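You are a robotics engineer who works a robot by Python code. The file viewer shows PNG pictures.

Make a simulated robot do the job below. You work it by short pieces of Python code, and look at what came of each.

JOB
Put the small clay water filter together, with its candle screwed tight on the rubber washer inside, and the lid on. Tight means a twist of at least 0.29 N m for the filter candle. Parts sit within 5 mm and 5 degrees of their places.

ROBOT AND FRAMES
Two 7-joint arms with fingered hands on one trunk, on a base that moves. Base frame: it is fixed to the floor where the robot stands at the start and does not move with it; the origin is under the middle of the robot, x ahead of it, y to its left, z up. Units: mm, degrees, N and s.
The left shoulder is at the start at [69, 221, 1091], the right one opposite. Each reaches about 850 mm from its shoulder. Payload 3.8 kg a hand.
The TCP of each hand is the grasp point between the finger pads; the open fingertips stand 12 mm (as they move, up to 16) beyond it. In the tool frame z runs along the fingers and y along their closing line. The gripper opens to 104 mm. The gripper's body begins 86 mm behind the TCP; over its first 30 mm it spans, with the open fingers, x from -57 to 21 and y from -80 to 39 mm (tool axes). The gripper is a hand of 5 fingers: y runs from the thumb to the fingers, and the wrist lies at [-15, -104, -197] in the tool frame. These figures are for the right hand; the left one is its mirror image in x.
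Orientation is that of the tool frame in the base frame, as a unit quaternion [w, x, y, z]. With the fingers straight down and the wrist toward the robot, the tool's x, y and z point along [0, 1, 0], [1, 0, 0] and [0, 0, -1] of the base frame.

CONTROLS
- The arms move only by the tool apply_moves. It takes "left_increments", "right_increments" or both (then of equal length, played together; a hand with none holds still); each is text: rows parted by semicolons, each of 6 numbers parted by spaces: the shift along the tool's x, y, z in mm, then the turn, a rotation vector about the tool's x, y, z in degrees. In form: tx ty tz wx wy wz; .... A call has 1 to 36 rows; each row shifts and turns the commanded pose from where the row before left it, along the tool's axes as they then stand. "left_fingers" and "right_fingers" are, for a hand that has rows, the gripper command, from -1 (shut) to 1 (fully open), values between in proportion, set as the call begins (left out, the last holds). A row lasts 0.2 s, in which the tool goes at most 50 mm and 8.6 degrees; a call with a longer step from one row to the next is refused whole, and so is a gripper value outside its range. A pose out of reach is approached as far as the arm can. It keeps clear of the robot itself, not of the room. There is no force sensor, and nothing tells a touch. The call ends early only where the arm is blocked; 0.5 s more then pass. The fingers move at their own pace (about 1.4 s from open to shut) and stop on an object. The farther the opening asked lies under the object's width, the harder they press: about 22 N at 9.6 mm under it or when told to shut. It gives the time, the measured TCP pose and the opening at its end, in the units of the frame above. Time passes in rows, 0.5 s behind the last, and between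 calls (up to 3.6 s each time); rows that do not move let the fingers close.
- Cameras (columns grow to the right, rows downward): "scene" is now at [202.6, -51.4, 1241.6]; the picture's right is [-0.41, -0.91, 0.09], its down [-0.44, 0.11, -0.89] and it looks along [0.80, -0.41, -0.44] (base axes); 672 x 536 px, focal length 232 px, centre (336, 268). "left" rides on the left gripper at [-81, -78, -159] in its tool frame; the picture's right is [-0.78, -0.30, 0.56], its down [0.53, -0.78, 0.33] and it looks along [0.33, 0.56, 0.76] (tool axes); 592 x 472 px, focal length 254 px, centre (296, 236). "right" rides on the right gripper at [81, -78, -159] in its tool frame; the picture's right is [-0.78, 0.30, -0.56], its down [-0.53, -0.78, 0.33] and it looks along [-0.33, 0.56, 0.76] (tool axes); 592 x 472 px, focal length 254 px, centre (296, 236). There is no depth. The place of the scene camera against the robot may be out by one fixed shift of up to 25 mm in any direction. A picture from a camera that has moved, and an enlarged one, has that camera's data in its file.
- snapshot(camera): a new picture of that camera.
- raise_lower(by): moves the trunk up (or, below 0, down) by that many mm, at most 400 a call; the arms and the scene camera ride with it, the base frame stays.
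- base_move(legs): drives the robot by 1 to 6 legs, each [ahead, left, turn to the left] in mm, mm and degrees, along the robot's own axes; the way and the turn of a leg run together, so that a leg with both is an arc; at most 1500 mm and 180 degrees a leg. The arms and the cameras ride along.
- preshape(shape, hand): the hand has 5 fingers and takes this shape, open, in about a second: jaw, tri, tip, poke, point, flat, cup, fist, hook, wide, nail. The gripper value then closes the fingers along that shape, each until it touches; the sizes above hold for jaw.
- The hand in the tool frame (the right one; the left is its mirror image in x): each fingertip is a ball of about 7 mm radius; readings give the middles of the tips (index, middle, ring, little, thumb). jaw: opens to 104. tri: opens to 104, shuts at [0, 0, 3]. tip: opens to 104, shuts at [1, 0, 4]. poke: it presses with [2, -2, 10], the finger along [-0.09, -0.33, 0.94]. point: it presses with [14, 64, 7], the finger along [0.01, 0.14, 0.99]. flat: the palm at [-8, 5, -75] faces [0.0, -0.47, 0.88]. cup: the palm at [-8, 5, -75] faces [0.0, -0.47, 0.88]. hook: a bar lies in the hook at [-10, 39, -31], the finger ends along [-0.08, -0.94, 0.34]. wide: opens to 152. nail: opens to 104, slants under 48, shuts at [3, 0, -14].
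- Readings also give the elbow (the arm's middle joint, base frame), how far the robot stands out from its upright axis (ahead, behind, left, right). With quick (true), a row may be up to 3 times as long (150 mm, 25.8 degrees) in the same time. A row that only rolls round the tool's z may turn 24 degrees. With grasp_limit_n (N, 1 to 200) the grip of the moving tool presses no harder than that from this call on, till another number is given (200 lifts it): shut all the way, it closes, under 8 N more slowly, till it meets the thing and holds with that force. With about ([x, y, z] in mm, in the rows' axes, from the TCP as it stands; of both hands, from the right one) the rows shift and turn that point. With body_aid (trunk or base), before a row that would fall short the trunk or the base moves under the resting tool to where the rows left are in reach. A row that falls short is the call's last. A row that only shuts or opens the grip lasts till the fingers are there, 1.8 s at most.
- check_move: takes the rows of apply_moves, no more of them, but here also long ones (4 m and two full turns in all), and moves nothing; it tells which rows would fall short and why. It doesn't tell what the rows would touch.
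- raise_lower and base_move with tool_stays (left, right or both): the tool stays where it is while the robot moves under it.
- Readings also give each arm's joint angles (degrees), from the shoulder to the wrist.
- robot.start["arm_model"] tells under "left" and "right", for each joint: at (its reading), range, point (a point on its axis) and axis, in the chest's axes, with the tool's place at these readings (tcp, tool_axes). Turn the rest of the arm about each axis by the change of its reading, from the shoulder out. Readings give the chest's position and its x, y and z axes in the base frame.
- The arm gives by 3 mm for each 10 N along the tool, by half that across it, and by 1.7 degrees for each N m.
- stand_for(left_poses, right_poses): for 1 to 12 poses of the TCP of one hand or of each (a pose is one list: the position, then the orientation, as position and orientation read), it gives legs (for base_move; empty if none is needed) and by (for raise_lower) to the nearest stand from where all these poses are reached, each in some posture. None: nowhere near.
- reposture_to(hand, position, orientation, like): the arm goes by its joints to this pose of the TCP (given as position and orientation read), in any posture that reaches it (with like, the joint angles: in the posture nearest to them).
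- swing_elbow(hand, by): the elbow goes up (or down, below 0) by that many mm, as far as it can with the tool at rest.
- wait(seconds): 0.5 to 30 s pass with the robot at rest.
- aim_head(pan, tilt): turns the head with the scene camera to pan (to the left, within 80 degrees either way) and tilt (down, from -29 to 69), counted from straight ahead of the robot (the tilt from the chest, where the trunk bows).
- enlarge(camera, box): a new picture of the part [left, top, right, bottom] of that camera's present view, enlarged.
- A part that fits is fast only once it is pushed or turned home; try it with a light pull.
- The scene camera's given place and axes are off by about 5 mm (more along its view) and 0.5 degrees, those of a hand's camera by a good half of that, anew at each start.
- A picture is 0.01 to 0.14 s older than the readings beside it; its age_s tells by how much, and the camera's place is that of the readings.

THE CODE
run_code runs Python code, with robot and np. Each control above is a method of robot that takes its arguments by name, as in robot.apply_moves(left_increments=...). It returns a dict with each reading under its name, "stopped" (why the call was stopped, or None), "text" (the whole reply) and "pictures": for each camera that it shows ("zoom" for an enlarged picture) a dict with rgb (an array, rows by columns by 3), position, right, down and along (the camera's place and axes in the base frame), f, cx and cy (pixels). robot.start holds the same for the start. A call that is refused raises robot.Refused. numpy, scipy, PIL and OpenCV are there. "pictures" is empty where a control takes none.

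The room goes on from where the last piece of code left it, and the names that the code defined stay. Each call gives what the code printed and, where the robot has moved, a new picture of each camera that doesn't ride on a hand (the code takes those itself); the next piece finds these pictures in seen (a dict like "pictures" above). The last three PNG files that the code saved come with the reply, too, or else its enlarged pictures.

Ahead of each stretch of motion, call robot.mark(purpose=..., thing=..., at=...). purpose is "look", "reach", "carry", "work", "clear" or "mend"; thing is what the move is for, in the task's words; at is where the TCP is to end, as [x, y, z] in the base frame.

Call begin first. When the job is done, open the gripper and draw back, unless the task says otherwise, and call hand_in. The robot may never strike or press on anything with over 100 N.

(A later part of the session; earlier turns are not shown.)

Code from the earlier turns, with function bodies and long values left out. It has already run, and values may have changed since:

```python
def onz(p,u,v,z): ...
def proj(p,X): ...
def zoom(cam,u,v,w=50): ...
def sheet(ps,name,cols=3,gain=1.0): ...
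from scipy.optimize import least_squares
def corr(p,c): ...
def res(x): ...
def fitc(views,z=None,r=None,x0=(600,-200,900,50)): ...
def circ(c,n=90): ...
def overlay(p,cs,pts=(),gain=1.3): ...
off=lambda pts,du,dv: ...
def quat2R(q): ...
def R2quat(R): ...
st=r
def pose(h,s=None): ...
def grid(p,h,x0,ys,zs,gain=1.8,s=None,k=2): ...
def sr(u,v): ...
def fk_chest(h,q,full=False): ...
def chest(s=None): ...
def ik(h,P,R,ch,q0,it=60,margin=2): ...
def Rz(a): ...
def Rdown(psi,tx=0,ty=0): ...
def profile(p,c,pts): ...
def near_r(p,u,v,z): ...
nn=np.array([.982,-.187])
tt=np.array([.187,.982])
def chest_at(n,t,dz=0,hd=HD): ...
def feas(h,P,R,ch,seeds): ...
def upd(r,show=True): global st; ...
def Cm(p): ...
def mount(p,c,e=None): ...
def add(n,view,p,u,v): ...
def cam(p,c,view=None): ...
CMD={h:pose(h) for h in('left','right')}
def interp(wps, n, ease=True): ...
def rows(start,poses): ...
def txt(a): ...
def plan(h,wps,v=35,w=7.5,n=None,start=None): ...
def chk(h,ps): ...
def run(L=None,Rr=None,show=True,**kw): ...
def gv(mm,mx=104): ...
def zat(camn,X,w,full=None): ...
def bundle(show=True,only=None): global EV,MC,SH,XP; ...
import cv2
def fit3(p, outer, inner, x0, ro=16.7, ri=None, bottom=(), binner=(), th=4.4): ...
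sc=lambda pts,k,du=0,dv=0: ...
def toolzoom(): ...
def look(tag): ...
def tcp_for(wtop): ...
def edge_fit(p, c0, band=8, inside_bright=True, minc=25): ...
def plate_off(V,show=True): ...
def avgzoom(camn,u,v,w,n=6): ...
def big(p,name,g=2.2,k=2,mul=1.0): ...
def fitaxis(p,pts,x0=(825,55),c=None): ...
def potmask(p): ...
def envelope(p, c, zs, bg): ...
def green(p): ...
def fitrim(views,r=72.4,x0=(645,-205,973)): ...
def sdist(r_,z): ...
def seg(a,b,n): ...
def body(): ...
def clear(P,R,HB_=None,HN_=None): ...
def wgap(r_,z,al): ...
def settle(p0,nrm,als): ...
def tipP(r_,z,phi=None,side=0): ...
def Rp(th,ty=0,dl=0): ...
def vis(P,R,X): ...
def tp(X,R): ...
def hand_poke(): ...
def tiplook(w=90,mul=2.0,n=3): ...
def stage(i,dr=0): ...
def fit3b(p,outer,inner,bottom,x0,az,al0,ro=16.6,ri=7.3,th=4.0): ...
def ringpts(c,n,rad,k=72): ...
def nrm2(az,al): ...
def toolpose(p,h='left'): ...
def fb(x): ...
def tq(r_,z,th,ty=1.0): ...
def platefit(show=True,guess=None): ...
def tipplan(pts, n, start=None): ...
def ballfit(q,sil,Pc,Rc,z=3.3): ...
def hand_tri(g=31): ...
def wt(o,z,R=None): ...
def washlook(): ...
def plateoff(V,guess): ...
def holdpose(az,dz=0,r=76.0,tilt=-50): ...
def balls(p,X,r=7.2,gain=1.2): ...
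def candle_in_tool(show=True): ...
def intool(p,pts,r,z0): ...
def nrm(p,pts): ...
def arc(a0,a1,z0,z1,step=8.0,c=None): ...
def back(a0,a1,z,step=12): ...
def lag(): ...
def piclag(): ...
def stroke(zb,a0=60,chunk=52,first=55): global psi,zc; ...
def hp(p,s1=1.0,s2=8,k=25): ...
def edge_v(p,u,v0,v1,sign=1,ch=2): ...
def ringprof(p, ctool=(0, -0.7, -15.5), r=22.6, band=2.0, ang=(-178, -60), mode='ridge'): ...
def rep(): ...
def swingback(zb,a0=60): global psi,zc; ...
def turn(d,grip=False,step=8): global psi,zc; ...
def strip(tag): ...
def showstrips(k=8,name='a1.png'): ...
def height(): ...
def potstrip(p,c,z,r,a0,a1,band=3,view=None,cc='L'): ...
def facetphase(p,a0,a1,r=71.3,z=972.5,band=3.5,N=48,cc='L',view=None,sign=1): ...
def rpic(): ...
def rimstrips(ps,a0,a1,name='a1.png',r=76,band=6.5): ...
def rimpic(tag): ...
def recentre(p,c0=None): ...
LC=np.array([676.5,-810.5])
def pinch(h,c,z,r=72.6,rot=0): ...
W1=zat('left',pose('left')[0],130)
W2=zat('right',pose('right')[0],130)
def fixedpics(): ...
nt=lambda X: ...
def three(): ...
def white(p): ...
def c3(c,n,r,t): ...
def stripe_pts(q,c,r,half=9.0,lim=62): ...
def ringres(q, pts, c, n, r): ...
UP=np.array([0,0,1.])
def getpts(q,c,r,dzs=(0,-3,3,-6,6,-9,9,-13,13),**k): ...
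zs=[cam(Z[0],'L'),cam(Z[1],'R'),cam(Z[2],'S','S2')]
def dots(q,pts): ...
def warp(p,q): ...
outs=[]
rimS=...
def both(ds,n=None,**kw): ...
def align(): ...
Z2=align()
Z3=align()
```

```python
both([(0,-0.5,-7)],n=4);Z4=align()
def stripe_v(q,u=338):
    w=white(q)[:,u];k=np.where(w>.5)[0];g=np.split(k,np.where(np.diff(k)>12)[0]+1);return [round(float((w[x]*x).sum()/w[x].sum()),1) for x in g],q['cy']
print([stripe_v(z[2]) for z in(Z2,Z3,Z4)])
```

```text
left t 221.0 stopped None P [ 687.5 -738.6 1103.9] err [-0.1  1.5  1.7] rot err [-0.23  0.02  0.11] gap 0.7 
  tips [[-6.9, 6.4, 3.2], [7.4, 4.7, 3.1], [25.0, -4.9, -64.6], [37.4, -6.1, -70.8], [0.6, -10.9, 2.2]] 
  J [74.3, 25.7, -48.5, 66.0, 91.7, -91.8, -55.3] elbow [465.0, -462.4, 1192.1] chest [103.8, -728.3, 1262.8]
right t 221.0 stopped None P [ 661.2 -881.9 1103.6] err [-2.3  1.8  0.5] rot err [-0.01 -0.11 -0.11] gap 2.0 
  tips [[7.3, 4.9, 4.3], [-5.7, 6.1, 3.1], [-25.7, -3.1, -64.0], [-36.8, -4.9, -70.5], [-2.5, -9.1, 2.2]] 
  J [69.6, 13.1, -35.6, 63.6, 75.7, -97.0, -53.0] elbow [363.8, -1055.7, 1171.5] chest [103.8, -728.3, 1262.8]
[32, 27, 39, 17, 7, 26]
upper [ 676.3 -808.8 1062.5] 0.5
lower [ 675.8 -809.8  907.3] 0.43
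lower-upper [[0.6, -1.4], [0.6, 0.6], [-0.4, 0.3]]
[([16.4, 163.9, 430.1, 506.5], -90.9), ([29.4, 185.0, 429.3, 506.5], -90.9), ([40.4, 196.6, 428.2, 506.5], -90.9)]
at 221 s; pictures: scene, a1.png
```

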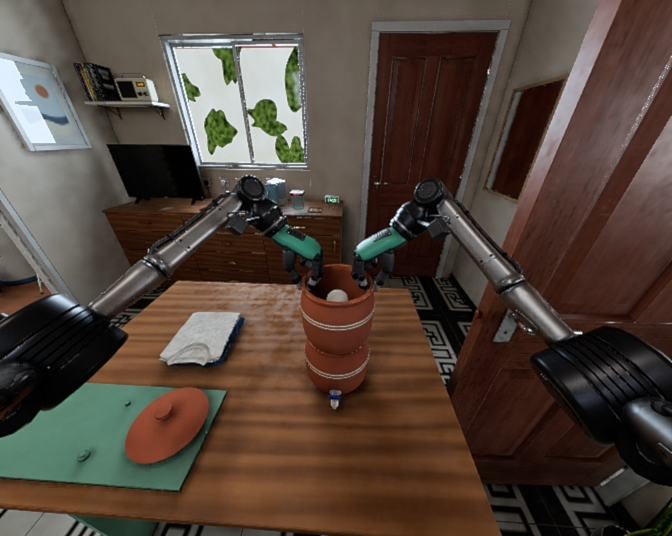

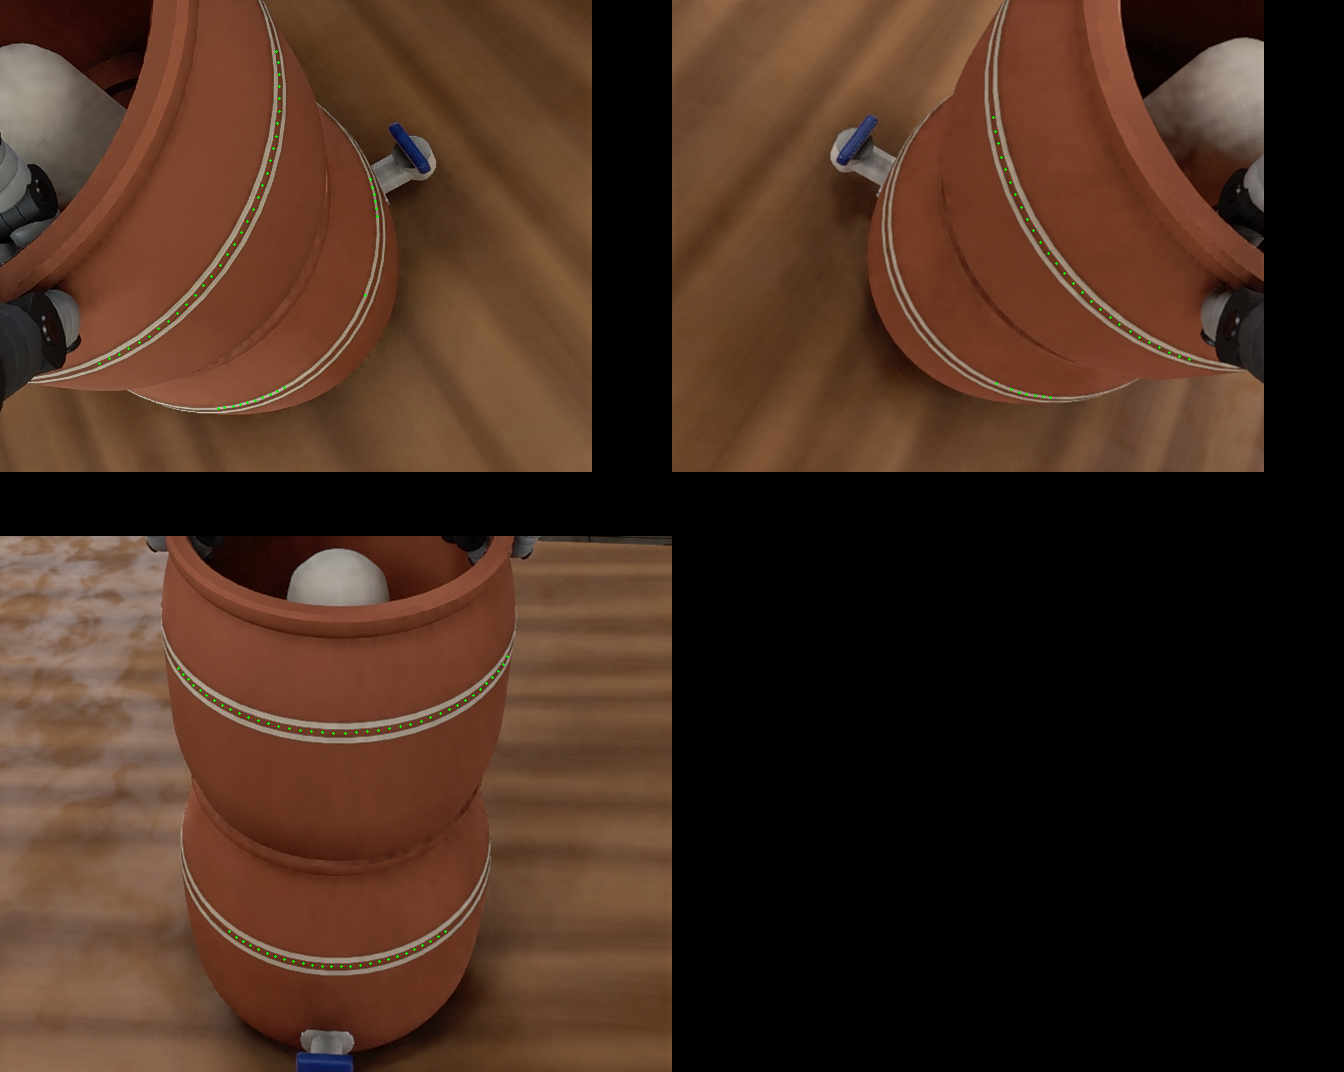

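```python
both([(0,0,-4)],n=3);Z5=align();print([stripe_v(z[2]) for z in(Z4,Z5)])
```

```text
left t 221.8 stopped None P [ 686.9 -738.8 1102.9] err [-0.7  1.3  4.7] rot err [-0.24 -0.09  0.11] gap 0.7 
  tips [[-8.1, 5.7, 3.0], [7.4, 4.7, 3.1], [25.0, -4.9, -64.6], [37.4, -6.1, -70.8], [0.6, -10.9, 2.2]] 
  J [74.1, 25.7, -48.5, 65.9, 91.6, -91.7, -55.5] elbow [465.0, -462.4, 1192.1] chest [103.9, -728.1, 1262.2]
right t 221.8 stopped None P [ 662.9 -882.8 1102.7] err [-0.6  0.9  3.6] rot err [ 0.09 -0.24  0.  ] gap 2.7 
  tips [[7.3, 4.9, 4.3], [-8.2, 6.2, 3.3], [-25.7, -3.1, -64.0], [-36.8, -4.9, -70.5], [-2.5, -9.1, 2.2]] 
  J [69.4, 13.1, -35.6, 63.5, 75.7, -96.8, -53.2] elbow [363.2, -1050.2, 1170.7] chest [103.9, -728.1, 1262.2]
[39, 33, 38, 14, 6, 26]
upper [ 676.  -809.3 1062.7] 0.47
lower [ 675.3 -810.   908. ] 0.35
lower-upper [[0.4, -1.0], [0.7, 0.5], [-0.7, 0.3]]
[([40.4, 196.6, 428.2, 506.5], -90.9), ([40.2, 196.0, 429.9, 506.0], -90.9)]
at 222 s; pictures: scene, a1.png
```

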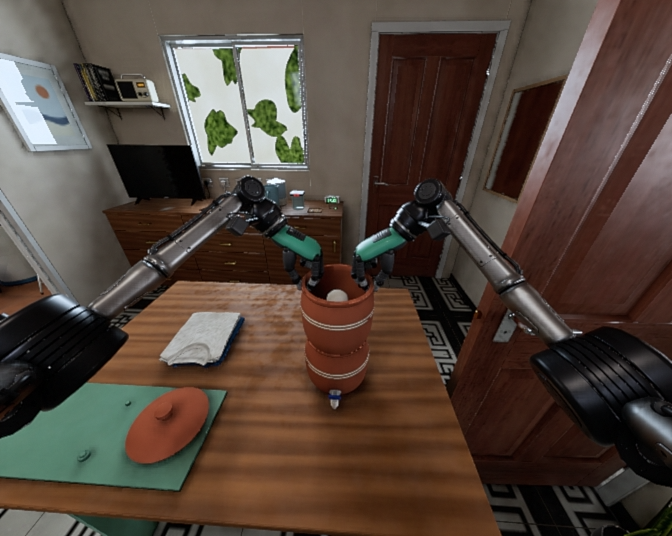

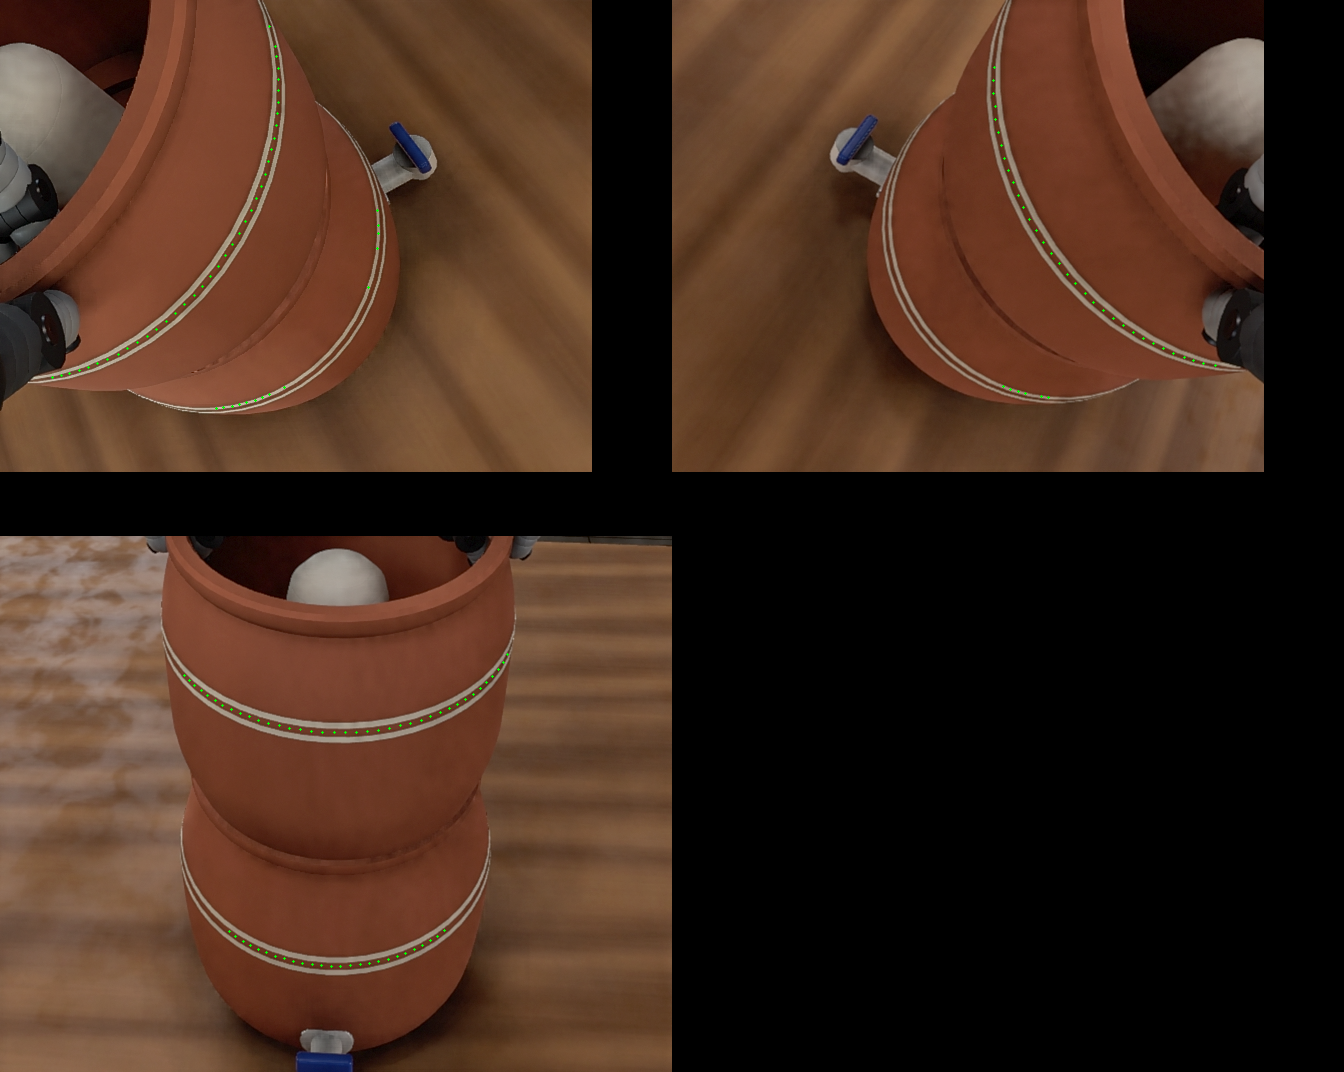

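```python
LD=np.array([587.,-404.])
D1=zat('scene',[*LD,840],106);big(D1,'a1.png',1.1,2)
D2=zat('right',[*LD,840],70);big(D2,'a2.png',1.1,2)
for psi_ in(-70,-50,-30,-10,10):
    q=st['left_joint angles'];o=[]
    for P in([690,-735,1160],[640,-560,1080],[*LD,920],[*LD,860],[640,-560,1180],[*LC,1200],[*LC,1165]):
        q,ok=ik('left',np.array(P,float),Rdown(psi_),chest(),q);o.append((ok,q.round(0).astype(int).tolist()))
    print(psi_,o[3],o[5],all(a for a,b in o))
```

```text
-70 (True, [17, 80, -40, 89, 121, -48, -77]) (True, [81, 20, -48, 76, 76, -87, -12]) True
-50 (True, [24, 88, -55, 98, 118, -29, -55]) (True, [81, 22, -50, 84, 64, -87, 11]) True
-30 (True, [27, 91, -61, 106, 81, -18, -2]) (True, [81, 20, -52, 88, 53, -93, 33]) True
-10 (True, [31, 92, -65, 113, 37, -27, 57]) (True, [84, 17, -56, 87, 45, -101, 53]) True
10 (True, [29, 89, -63, 117, 26, -44, 83]) (True, [91, 14, -65, 82, 46, -108, 73]) True
at 222 s; pictures: a1.png, a2.png
```

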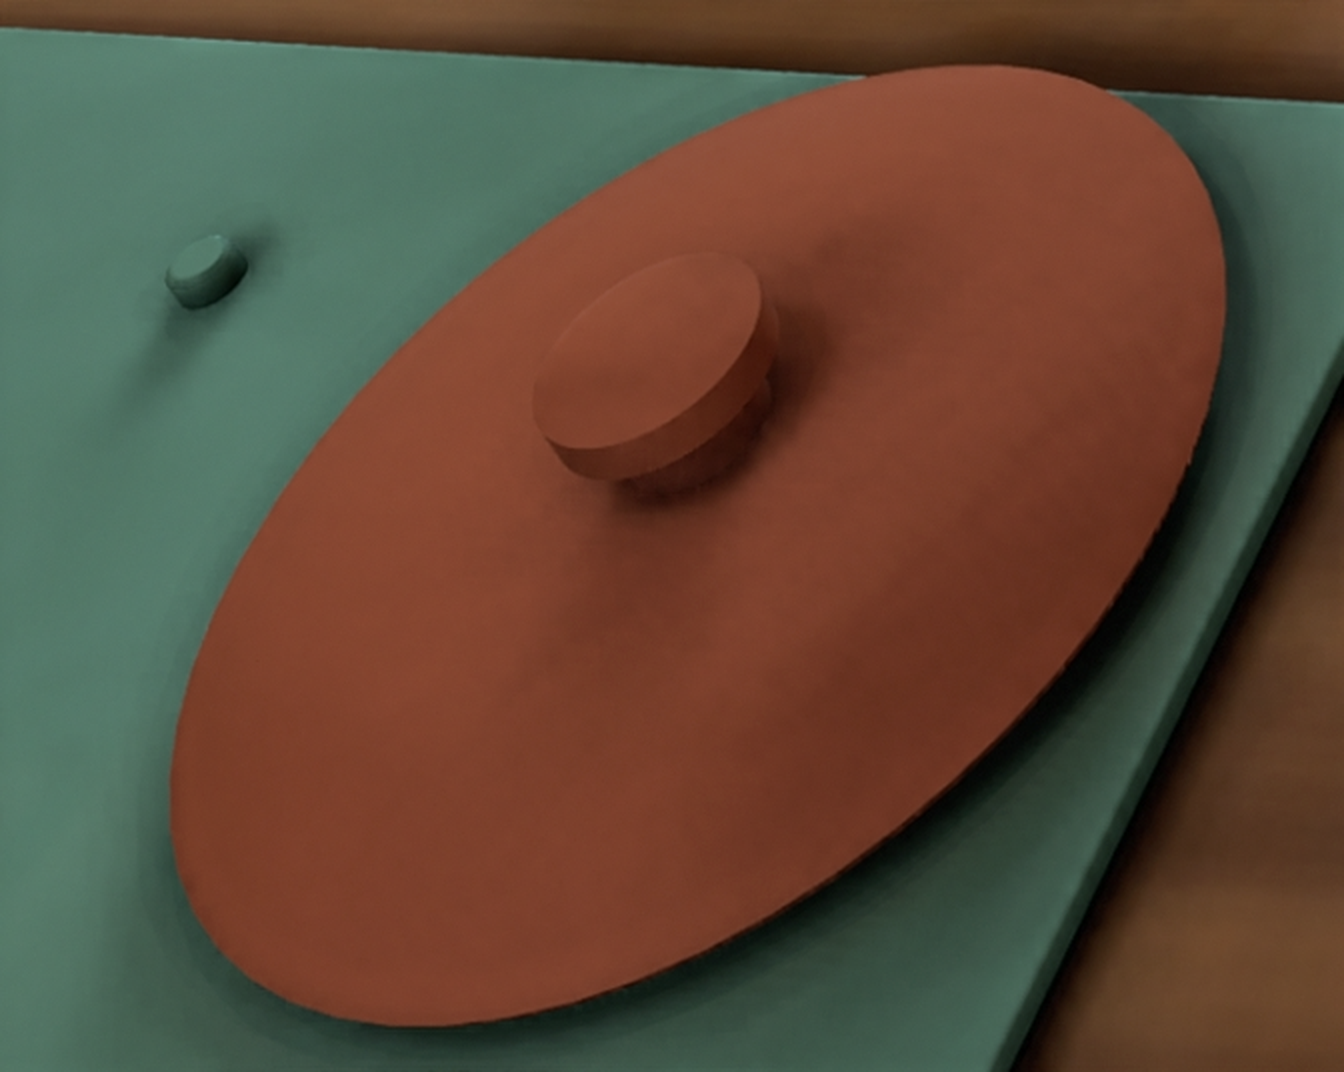

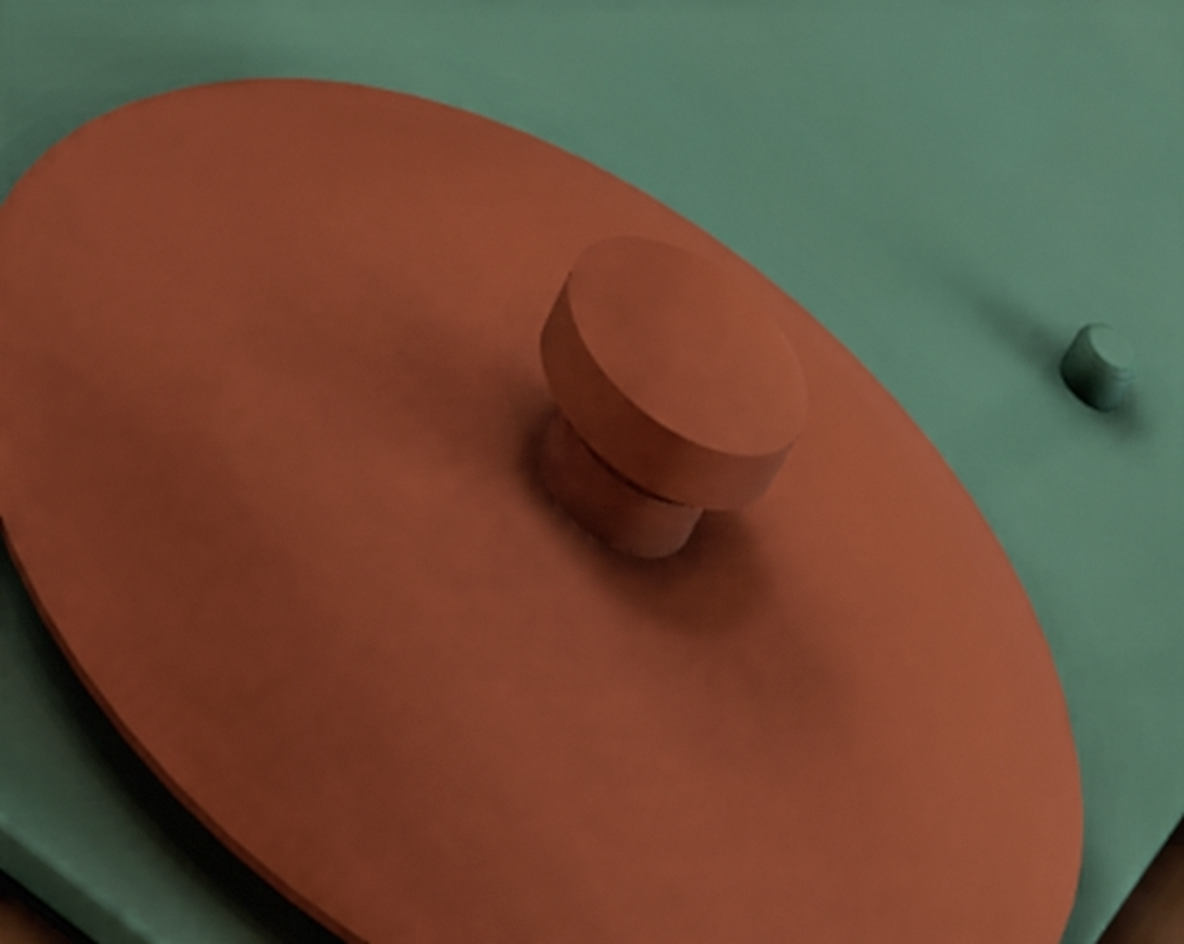

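```python
c1=cam(D1,'S','S2');c2=cam(D2,'R')
kS=sc([(535,400),(548,350),(590,302),(650,266),(710,252),(750,266),(762,300),(745,350),(700,400),(640,436),(585,449),(548,436)],2)
kR=sc([(568,280),(590,245),(640,236),(700,258),(760,305),(797,360),(806,410),(790,445),(750,456),(690,440),(630,400),(585,340)],2)
K=fitc([(c1,kS),(c2,kR)],x0=(*LD,866,17));print('knob top',K)
kb_S=sc([(570,468),(610,480),(670,464),(730,422),(770,368),(779,330)],2);kb_R=sc([(541,345),(555,400),(600,457),(660,497),(720,511),(755,502)],2)
print('knob underside',fitc([(c1,kb_S),(c2,kb_R)],x0=(*LD,857,17)))
nS=sc([(635,490),(670,496),(710,485),(750,450),(770,405)],2);nR=sc([(540,455),(555,500),(595,540),(640,558),(678,550)],2)
print('neck foot',fitc([(c1,nS),(c2,nR)],x0=(*LD,845,11)),fitaxis(c2,nR,(845,11),K[0][:2]))
eS=sc([(172,800),(200,650),(300,470),(450,300),(650,160),(850,80),(1000,65),(1130,105),(1210,200),(1224,320),(1180,490),(1070,660),(900,830),(700,950),(450,1026),(300,1005),(200,925)],2)
eR=sc([(5,200),(100,115),(270,78),(450,105),(650,200),(830,335),(980,510),(1065,700),(1082,830),(370,940),(220,825),(90,675),(5,520)],2)
print('edge',fitc([(c1,eS),(c2,eR)],x0=(*LD,822,81)))
```

```text
knob top (array([ 589.8, -403.6,  865. ,   17.1]), np.float64(1.36))
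knob underside (array([ 589.7, -403.5,  854. ,   16.5]), np.float64(0.93))
neck foot (array([ 589.5, -403.2,  837.6,   10.7]), np.float64(0.62)) (array([837.9,  10.8]), np.float64(0.56))
edge (array([ 589.5, -403.9,  821.6,   82.4]), np.float64(1.29))
at 222 s; pictures: none, as the robot has not moved
```

```python
LD=np.array([589.7,-403.5])
Sn=robot.snapshot(camera='scene')['pictures']['scene'];b=cam(Sn,'S','S2')
print([nt(onz(b,u,v,0)) for u,v in((482,484),(540,484),(605,484))])
print(nt(pose('right')[0]),nt(np.array(st['right_elbow'])),st['stands out'])
big(Sn,'a1.png',1.3,2)
```

```text
[(855, -1347, 0), (870, -1617, 0), (887, -1920, 0)]
(816, -743, 1103) (553, -963, 1171) [626.0, 374.0, 407.0, 354.0]
at 222 s; pictures: a1.png
```

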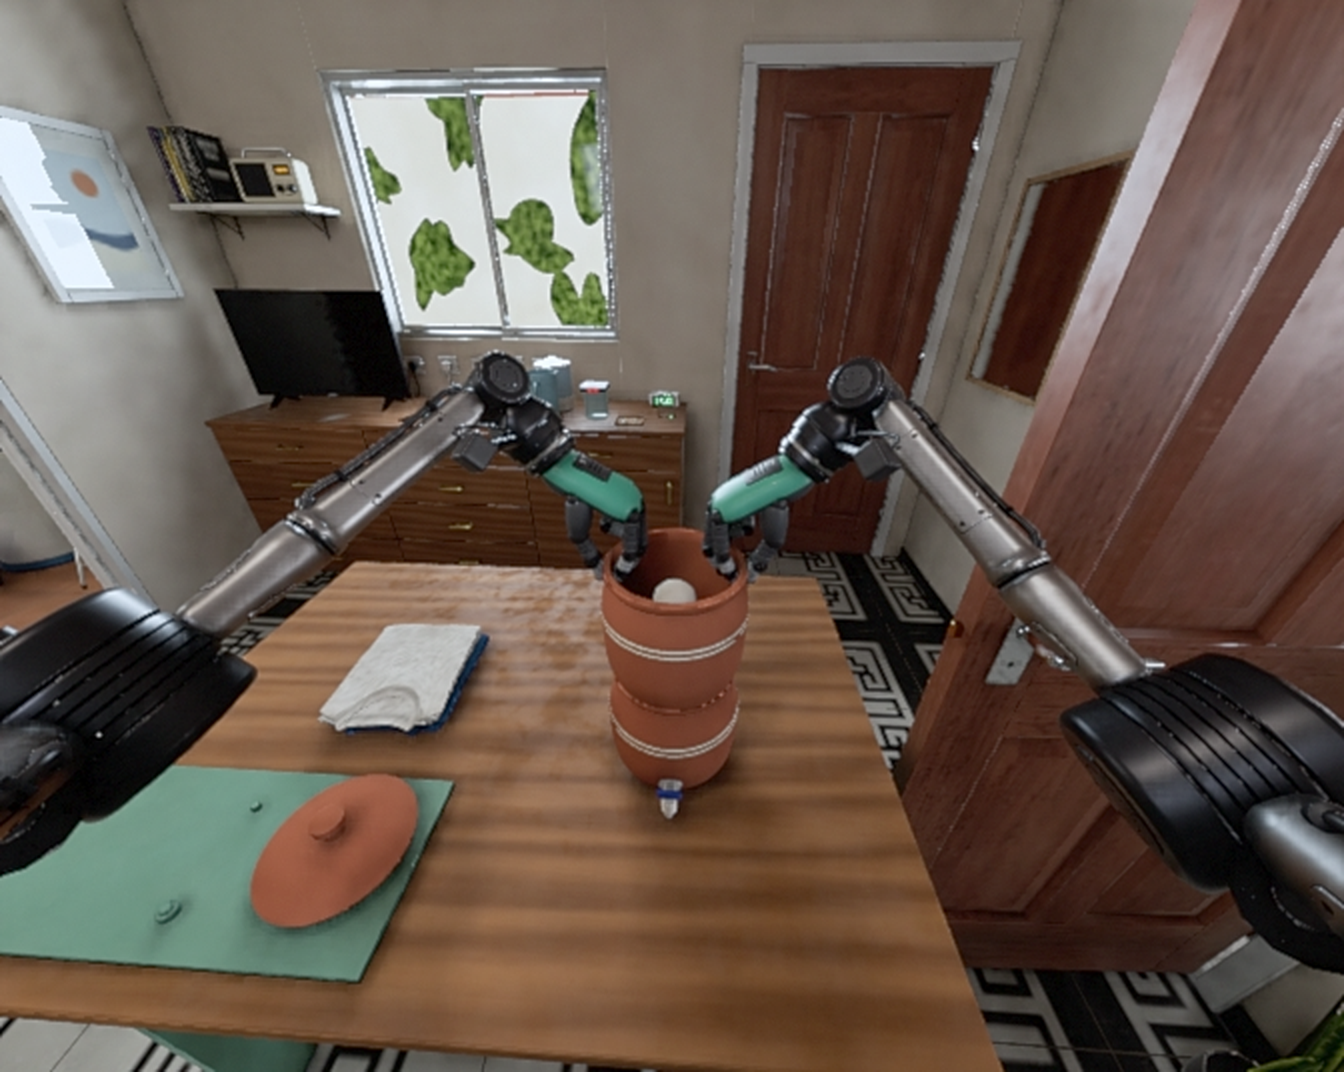

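```python
PLc,RLc=CMD['left'];PRc,RRc=CMD['right']
rest=np.r_[665*nn-825*tt,1175]
robot.mark(purpose='clear',thing='upper pot',at=list(rest.round(0)))
psR=[CMD['right']]+plan('right',[(PRc+[0,0,46],RRc),(PRc+np.r_[-30*nn-20*tt,68],RRc),(rest,RRc)],v=24)
psL=[CMD['left']]+plan('left',[(PLc+[0,0,46],RLc),(PLc+np.r_[-12*nn+35*tt,64],RLc),(PLc+np.r_[-55*nn+135*tt,50],Rdown(-92))],n=len(psR)-1)
print(robot.check_move(left_increments=txt(rows(CMD['left'],psL)),right_increments=txt(rows(CMD['right'],psR)))['text'].split('\n')[0])
tp=np.array([[8.7,27.5,4],[-8.7,27.5,4],[0,-27.5,3]])
for h,ps in(('left',psL),('right',psR)):
    print(h,[round(float((sdist(np.linalg.norm((P+tp@R.T)[:,:2]-[676,-809.5],axis=1),(P+tp@R.T)[:,2]-146.5)-7.2).min())) for P,R in ps])
run(psL,psR,left_fingers=gv(40),right_fingers=gv(40))
E1=zat('scene',[*LC,1010],190);E2=zat('right',[*LC,1010],260);E3=zat('left',[*LC,1010],260);sheet([E1,E2,E3],'a1.png',2,1.3)
```

```text
every row is in reach
left [9, 11, 10, 15, 23, 28, 30, 32, 38, 48, 59, 72, 86, 95, 100]
right [14, 12, 15, 20, 28, 32, 36, 39, 46, 56, 69, 83, 99, 110, 116]
left t 227.3 stopped None P [ 659.  -596.1 1147.4] err [ 0.2  1.1 -0.8] rot err [-0.34  0.12  0.05] gap 40.6 
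  tips [[-8.4, 26.1, 4.0], [8.9, 26.6, 4.1], [25.3, -7.4, -54.6], [36.9, -9.8, -61.5], [0.0, -28.2, 3.1]] 
  J [67.9, 47.8, -38.5, 83.3, 99.0, -96.6, -49.0] elbow [418.5, -358.0, 1197.4] chest [102.3, -729.7, 1263.9]
right t 227.3 stopped None P [ 498.4 -933.  1174.8] err [-0.4  1.5 -0.2] rot err [-0.01 -0.11  0.11] gap 39.6 
  tips [[8.9, 27.1, 4.4], [-7.5, 26.4, 4.6], [-24.6, -6.6, -54.9], [-36.7, -8.6, -61.9], [1.0, -28.9, 2.5]] 
  J [62.0, 41.9, -32.1, 107.3, 99.1, -99.5, -31.3] elbow [274.5, -1174.1, 1170.1] chest [102.3, -729.7, 1263.9]
at 227 s; pictures: scene, a1.png
```

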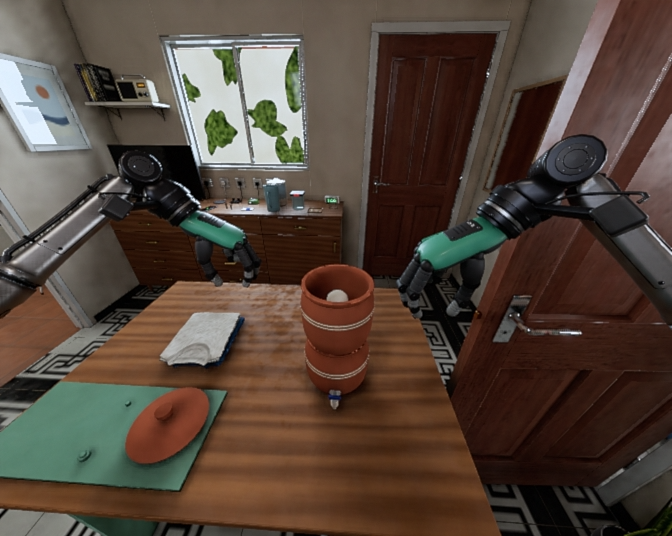

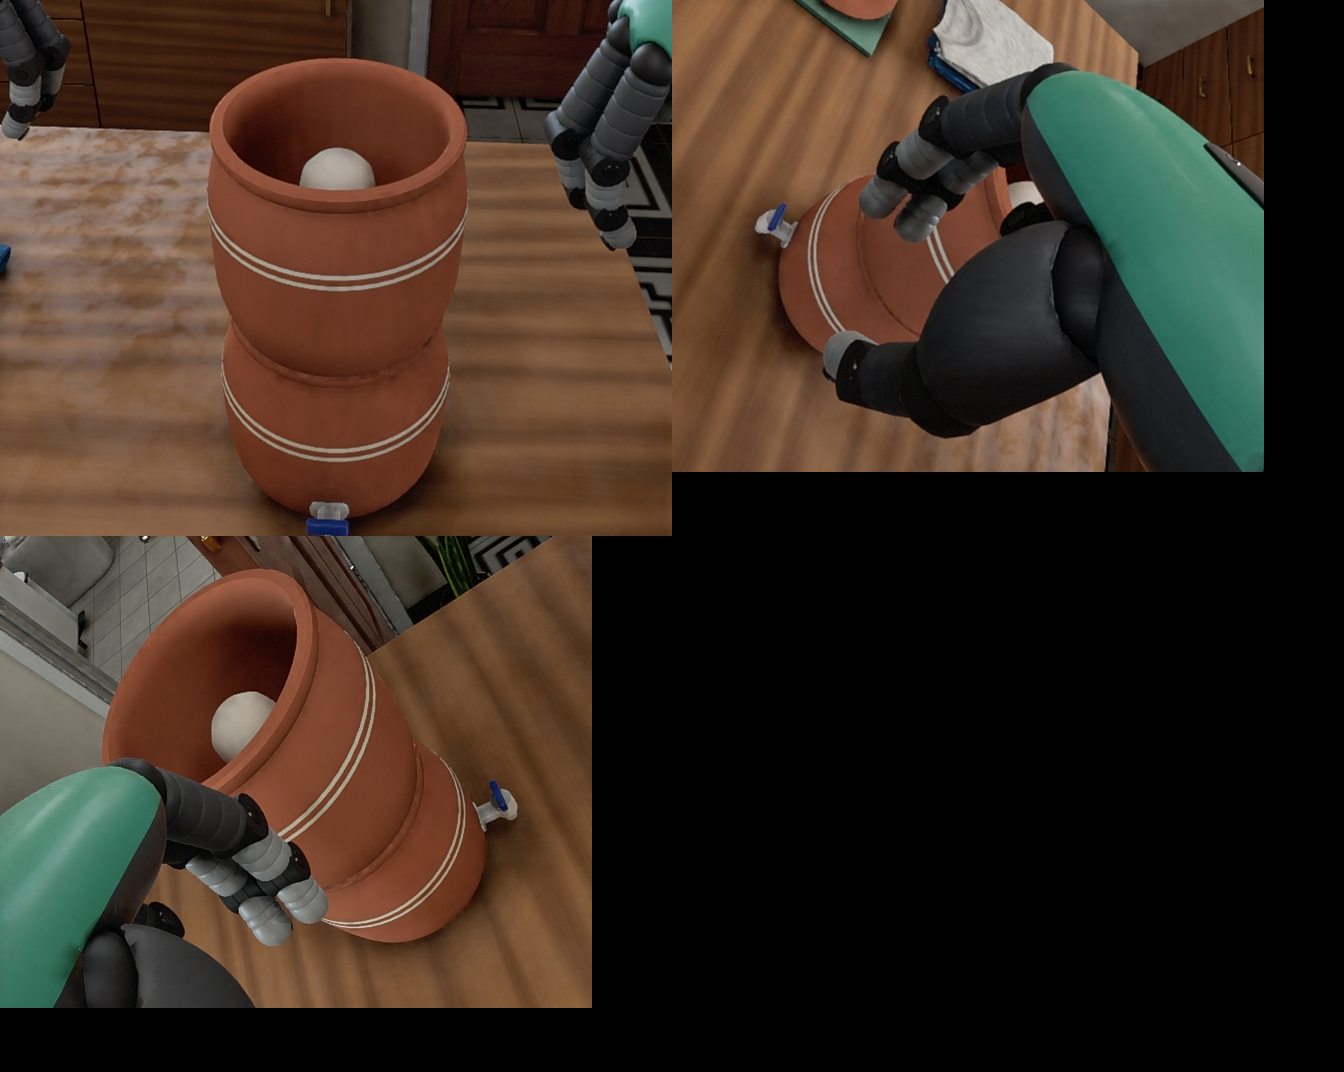

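```python
robot.mark(purpose='reach',thing='lid',at=[*LD,861])
ps=plan('left',[((612,-455,1000),Rdown(-76)),((*LD,925),Rdown(-70)),((*LD,892),Rdown(-70))],v=32)
chk('left',ps);run(ps,left_fingers=gv(56))
J1=zat('left',[*LD,855],110);J2=zat('scene',[*LD,865],80);big(J1,'a1.png',1.3,2);big(J2,'a2.png',1.3,1)
```

```text
every row is in reach
left fingertips at the last pose, as now bent (base frame): [[591.0, -430.0, 887.0], [608.0, -425.0, 887.0], [611.0, -388.0, 946.0], [621.0, -382.0, 953.0], [580.0, -377.0, 888.0]]
left t 230.6 stopped None P [ 589.3 -404.8  891. ] err [-0.4 -1.3 -1. ] rot err [-0.32 -0.17 -0.08] gap 54.7 
  tips [[-8.0, 35.3, 4.5], [8.3, 35.1, 3.1], [25.3, -7.4, -54.6], [36.9, -9.8, -61.5], [0.2, -36.1, 3.4]] 
  J [15.9, 83.2, -36.7, 91.1, 121.9, -50.4, -75.2] elbow [271.4, -243.4, 1218.3] chest [100.9, -728.7, 1265.5]
at 231 s; pictures: scene, a1.png, a2.png
```

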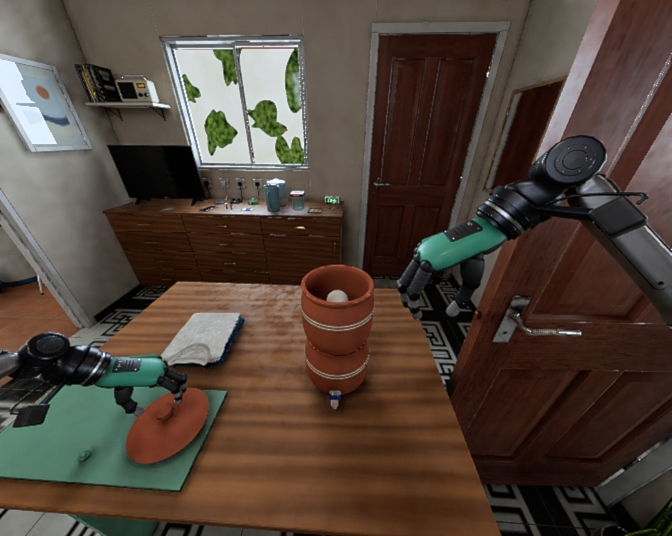

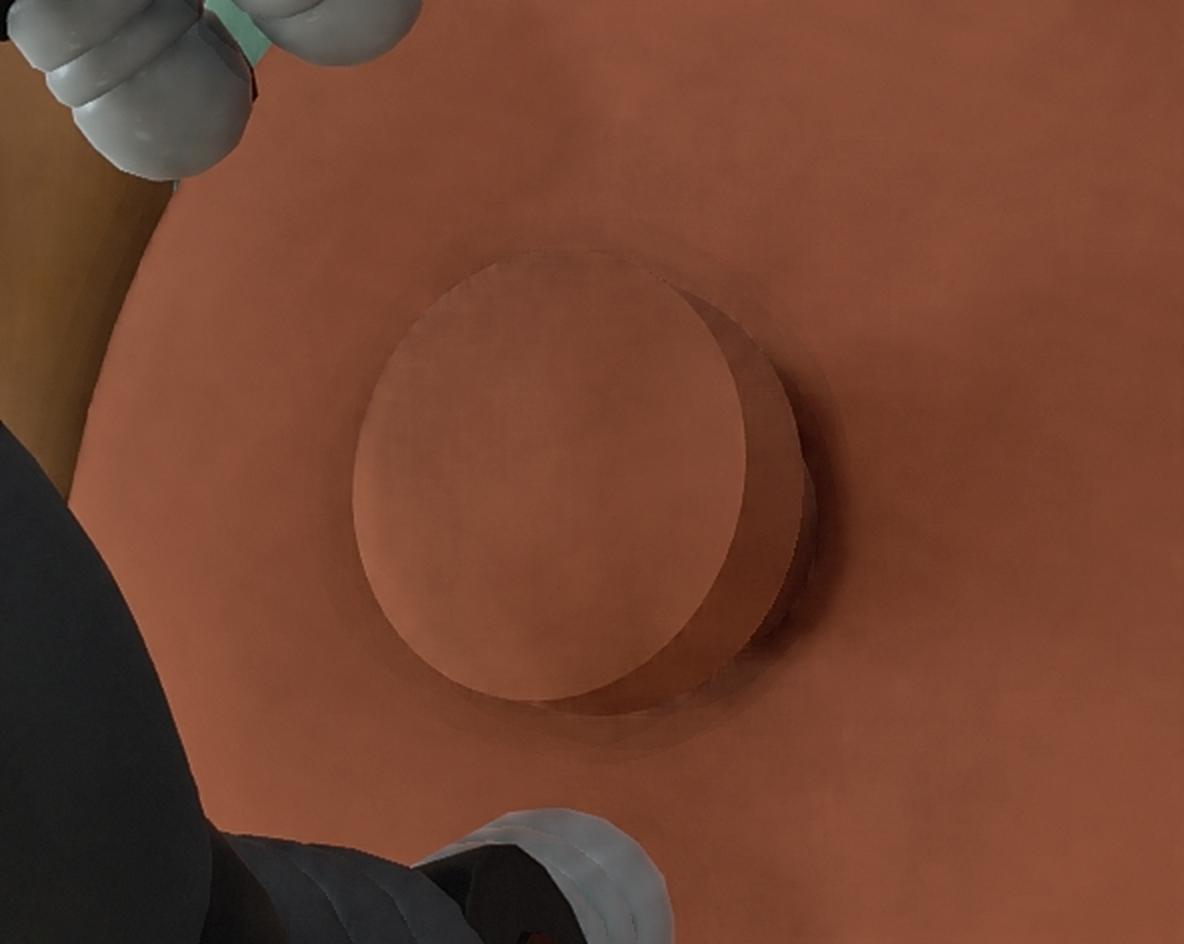

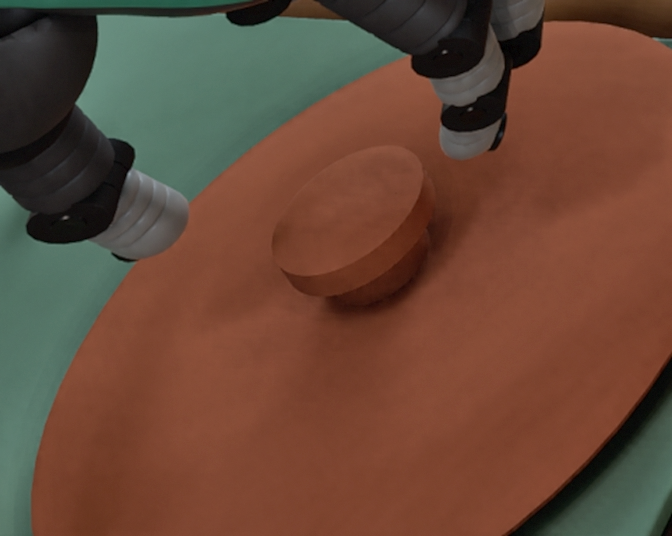

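```python
cJ=cam(J1,'L');cK=cam(J2,'S','S2');TP,TR=toolpose(J1)
kL=sc([(353,490),(370,395),(415,322),(480,272),(565,249),(640,265),(700,315),(738,390),(745,470),(728,550),(685,625),(615,682),(540,701),(470,688),(405,645),(365,570)],2)
kS2=[(273,243),(283,212),(313,178),(355,153),(392,145),(415,155),(423,180),(410,213),(380,245),(340,270),(305,276),(282,268)]
for f in(fitc([(cJ,kL),(cK,kS2)],x0=(*LD,865,17)),fitc([(cJ,kL),(c2,kR)],x0=(*LD,865,17)),fitc([(cJ,kL)],z=865,x0=(*LD,865,17))):print(f,(TR.T@(f[0][:3]-TP)).round(1))
print(TP)
```

```text
(array([ 589. , -404. ,  866.3,   17. ]), np.float64(0.59)) [-0.6  1.4 24.9]
(array([ 589.2, -404.3,  865.1,   17.1]), np.float64(0.4)) [-0.5  1.8 26.1]
(array([ 589.4, -404.3,  865. ,   17.2]), np.float64(0.15)) [-0.3  1.9 26.2]
[ 589.03304678 -402.20421931  891.14178935]
at 231 s; pictures: none, as the robot has not moved
```

```python
P0,R0=CMD['left'];Pg=P0+R0@np.array([-.5,2.2,28.8])
ps=plan('left',[(Pg,R0)],n=5);run(ps);run([ps[-1]],left_fingers=-1)
J3=zat('left',[*LD,855],110);J4=zat('scene',[*LD,860],60);sheet([J3,J4],'a1.png',2,1.3)
```

```text
left t 232.0 stopped None P [ 589.  -404.3  863.8] err [-1.   1.4  0.6] rot err [-0.3  -0.29 -0.08] gap 54.7 
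  tips [[-8.0, 35.3, 4.5], [8.3, 35.1, 3.1], [25.3, -7.4, -54.6], [36.9, -9.8, -61.5], [0.2, -36.1, 3.4]] 
  J [15.6, 79.2, -37.5, 88.0, 119.7, -49.8, -76.8] elbow [273.6, -248.1, 1195.9] chest [100.9, -728.8, 1265.5]
left t 233.9 stopped None P [ 590.2 -405.3  861.4] err [ 0.2  0.4 -1.8] rot err [-0.32 -0.17 -0.08] gap 25.7 
  tips [[-8.0, 19.0, 3.9], [9.3, 18.1, 3.5], [24.4, -7.0, -59.4], [36.6, -8.1, -66.3], [1.3, -23.2, 3.0]] 
  J [15.7, 79.0, -37.5, 87.8, 119.5, -49.9, -76.8] elbow [273.6, -248.9, 1196.6] chest [100.9, -728.7, 1265.5]
at 234 s; pictures: scene, a1.png
```

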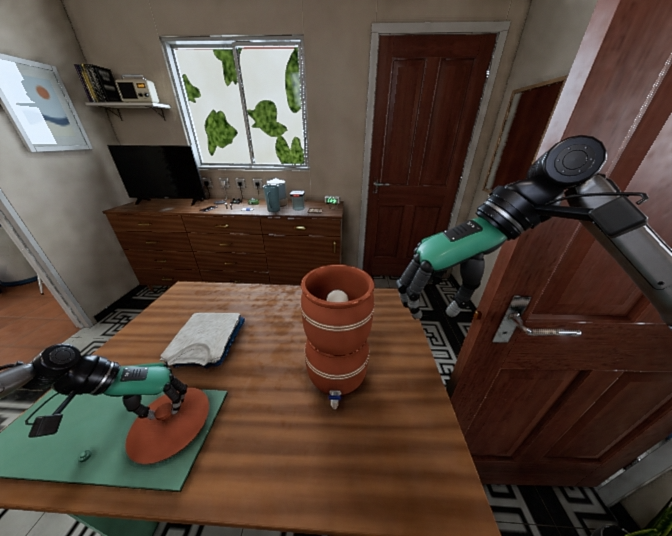

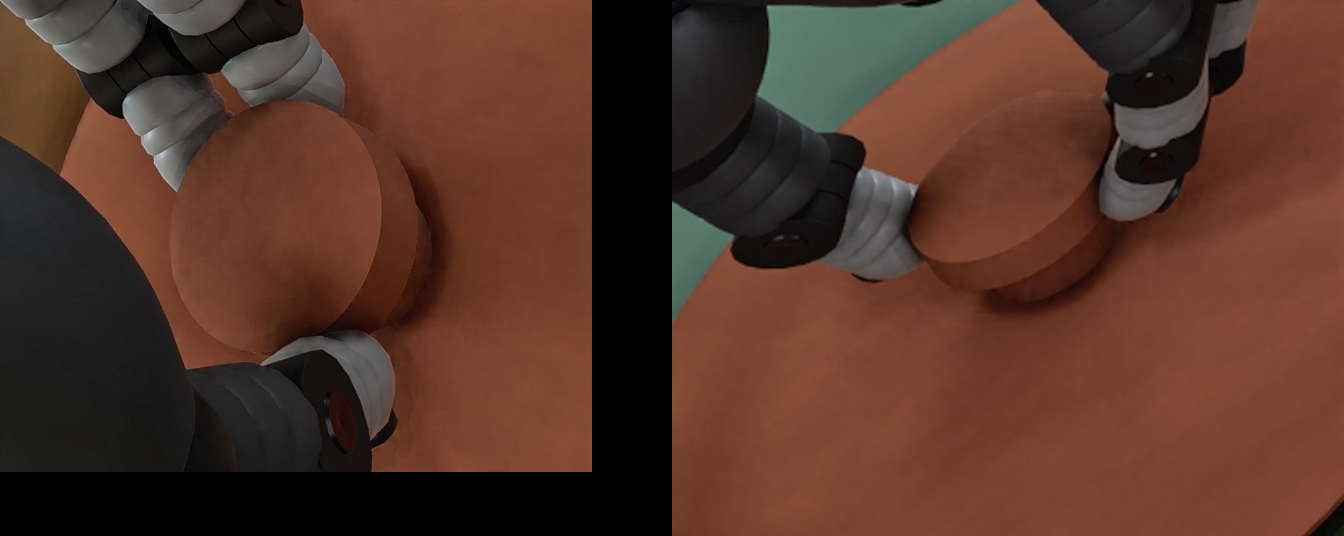

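```python
robot.mark(purpose='carry',thing='lid',at=[676,-809.5,1163])
def lidpic():return robot.enlarge(camera='left',box=[230,150,430,310])['pictures']['zoom']
Q0=lidpic()
ps=plan('left',[(Pg+[0,0,25],R0)],n=4);run(ps)
Q1=lidpic();J5=zat('scene',[*LD,865],130)
a=Q0['rgb'].mean(2);b=Q1['rgb'].mean(2)*Q0['rgb'].mean()/Q1['rgb'].mean()
sheet([dict(rgb=np.clip(np.dstack([a,b,b])*1.4,0,255)),J5],'a1.png',2,1.1)
```

```text
left t 235.1 stopped None P [ 589.6 -405.   888.9] err [-0.4  0.7  0.7] rot err [-0.3  -0.29 -0.08] gap 22.6 
  tips [[-9.9, 19.1, 3.7], [9.0, 17.1, 3.5], [24.3, -4.3, -66.7], [37.2, -4.4, -70.8], [0.0, -21.2, 3.0]] 
  J [15.5, 82.7, -36.3, 91.2, 121.2, -50.1, -74.9] elbow [268.5, -244.5, 1213.1] chest [101.4, -728.5, 1265.5]
at 235 s; pictures: scene, a1.png
```

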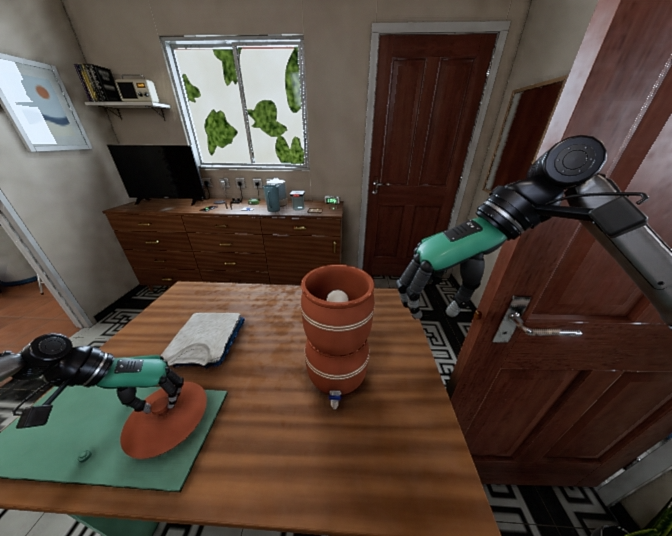

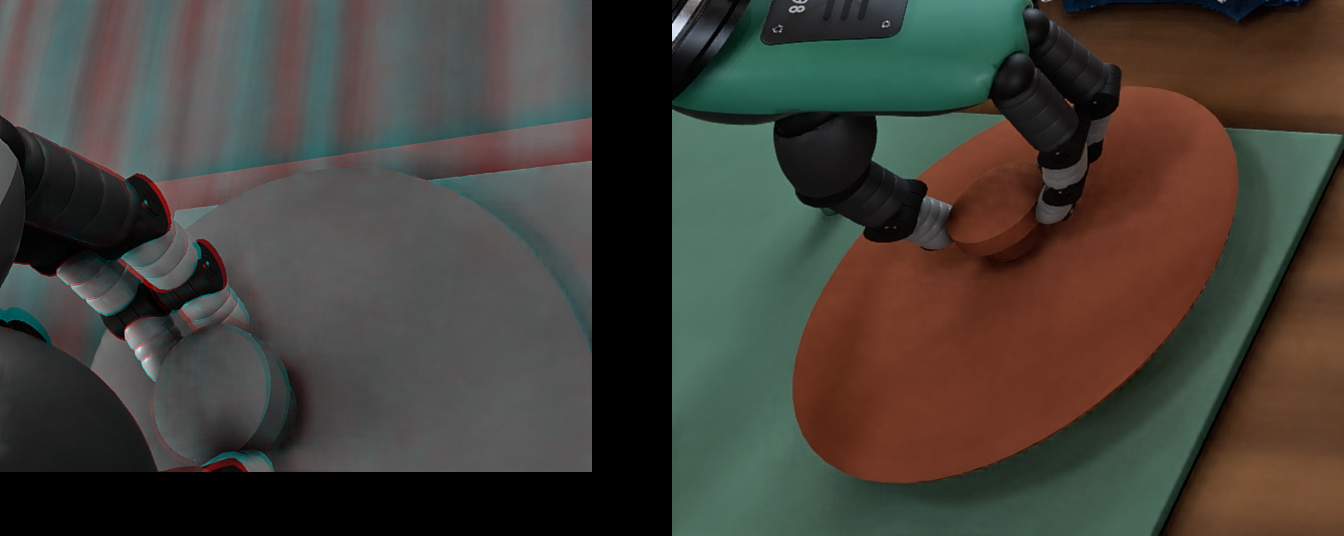

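```python
TC=np.array([676.0,-809.5]);tg=TC+(R0@np.array([0,1.0,0]))[:2]
ps=plan('left',[((598,-440,1000),R0),((625,-575,1165),R0),((652,-700,1200),R0),((*tg,1188),R0)],v=32)
print(len(ps),[(round(np.linalg.norm(P[:2]-TC)),round(P[2]-52-1121)) for P,R in ps][8:]);chk('left',ps)
run(ps)
O1=zat('scene',[*TC,1125],120);O2=robot.snapshot(camera='left')['pictures']['left'];O3=zat('right',[*TC,1125],160)
big(O1,'a1.png',1.2,2);big(O2,'a2.png',1.2,2);big(O3,'a3.png',1.2,1)
```

```text
22 [(315, -72), (294, -49), (273, -30), (251, -14), (228, -2), (201, 8), (173, 18), (143, 24), (114, 27), (86, 27), (57, 25), (28, 21), (9, 17), (1, 15)]
every row is in reach
left fingertips at the last pose, as now bent (base frame): [[674.0, -830.0, 1185.0], [691.0, -821.0, 1186.0], [699.0, -795.0, 1254.0], [710.0, -791.0, 1259.0], [669.0, -788.0, 1185.0]]
left t 239.8 stopped None P [ 677.5 -807.8 1188.1] err [1.2 2.6 0.1] rot err [-0.32 -0.17 -0.08] gap 22.4 
  tips [[-9.5, 18.4, 3.2], [8.6, 16.7, 4.0], [24.3, -4.3, -66.7], [37.2, -4.4, -70.8], [-0.2, -22.3, 2.6]] 
  J [79.9, 21.7, -48.8, 77.2, 76.4, -85.3, -12.5] elbow [468.9, -485.1, 1219.3] chest [102.3, -729.4, 1264.2]
at 240 s; pictures: scene, a1.png, a2.png, a3.png
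```

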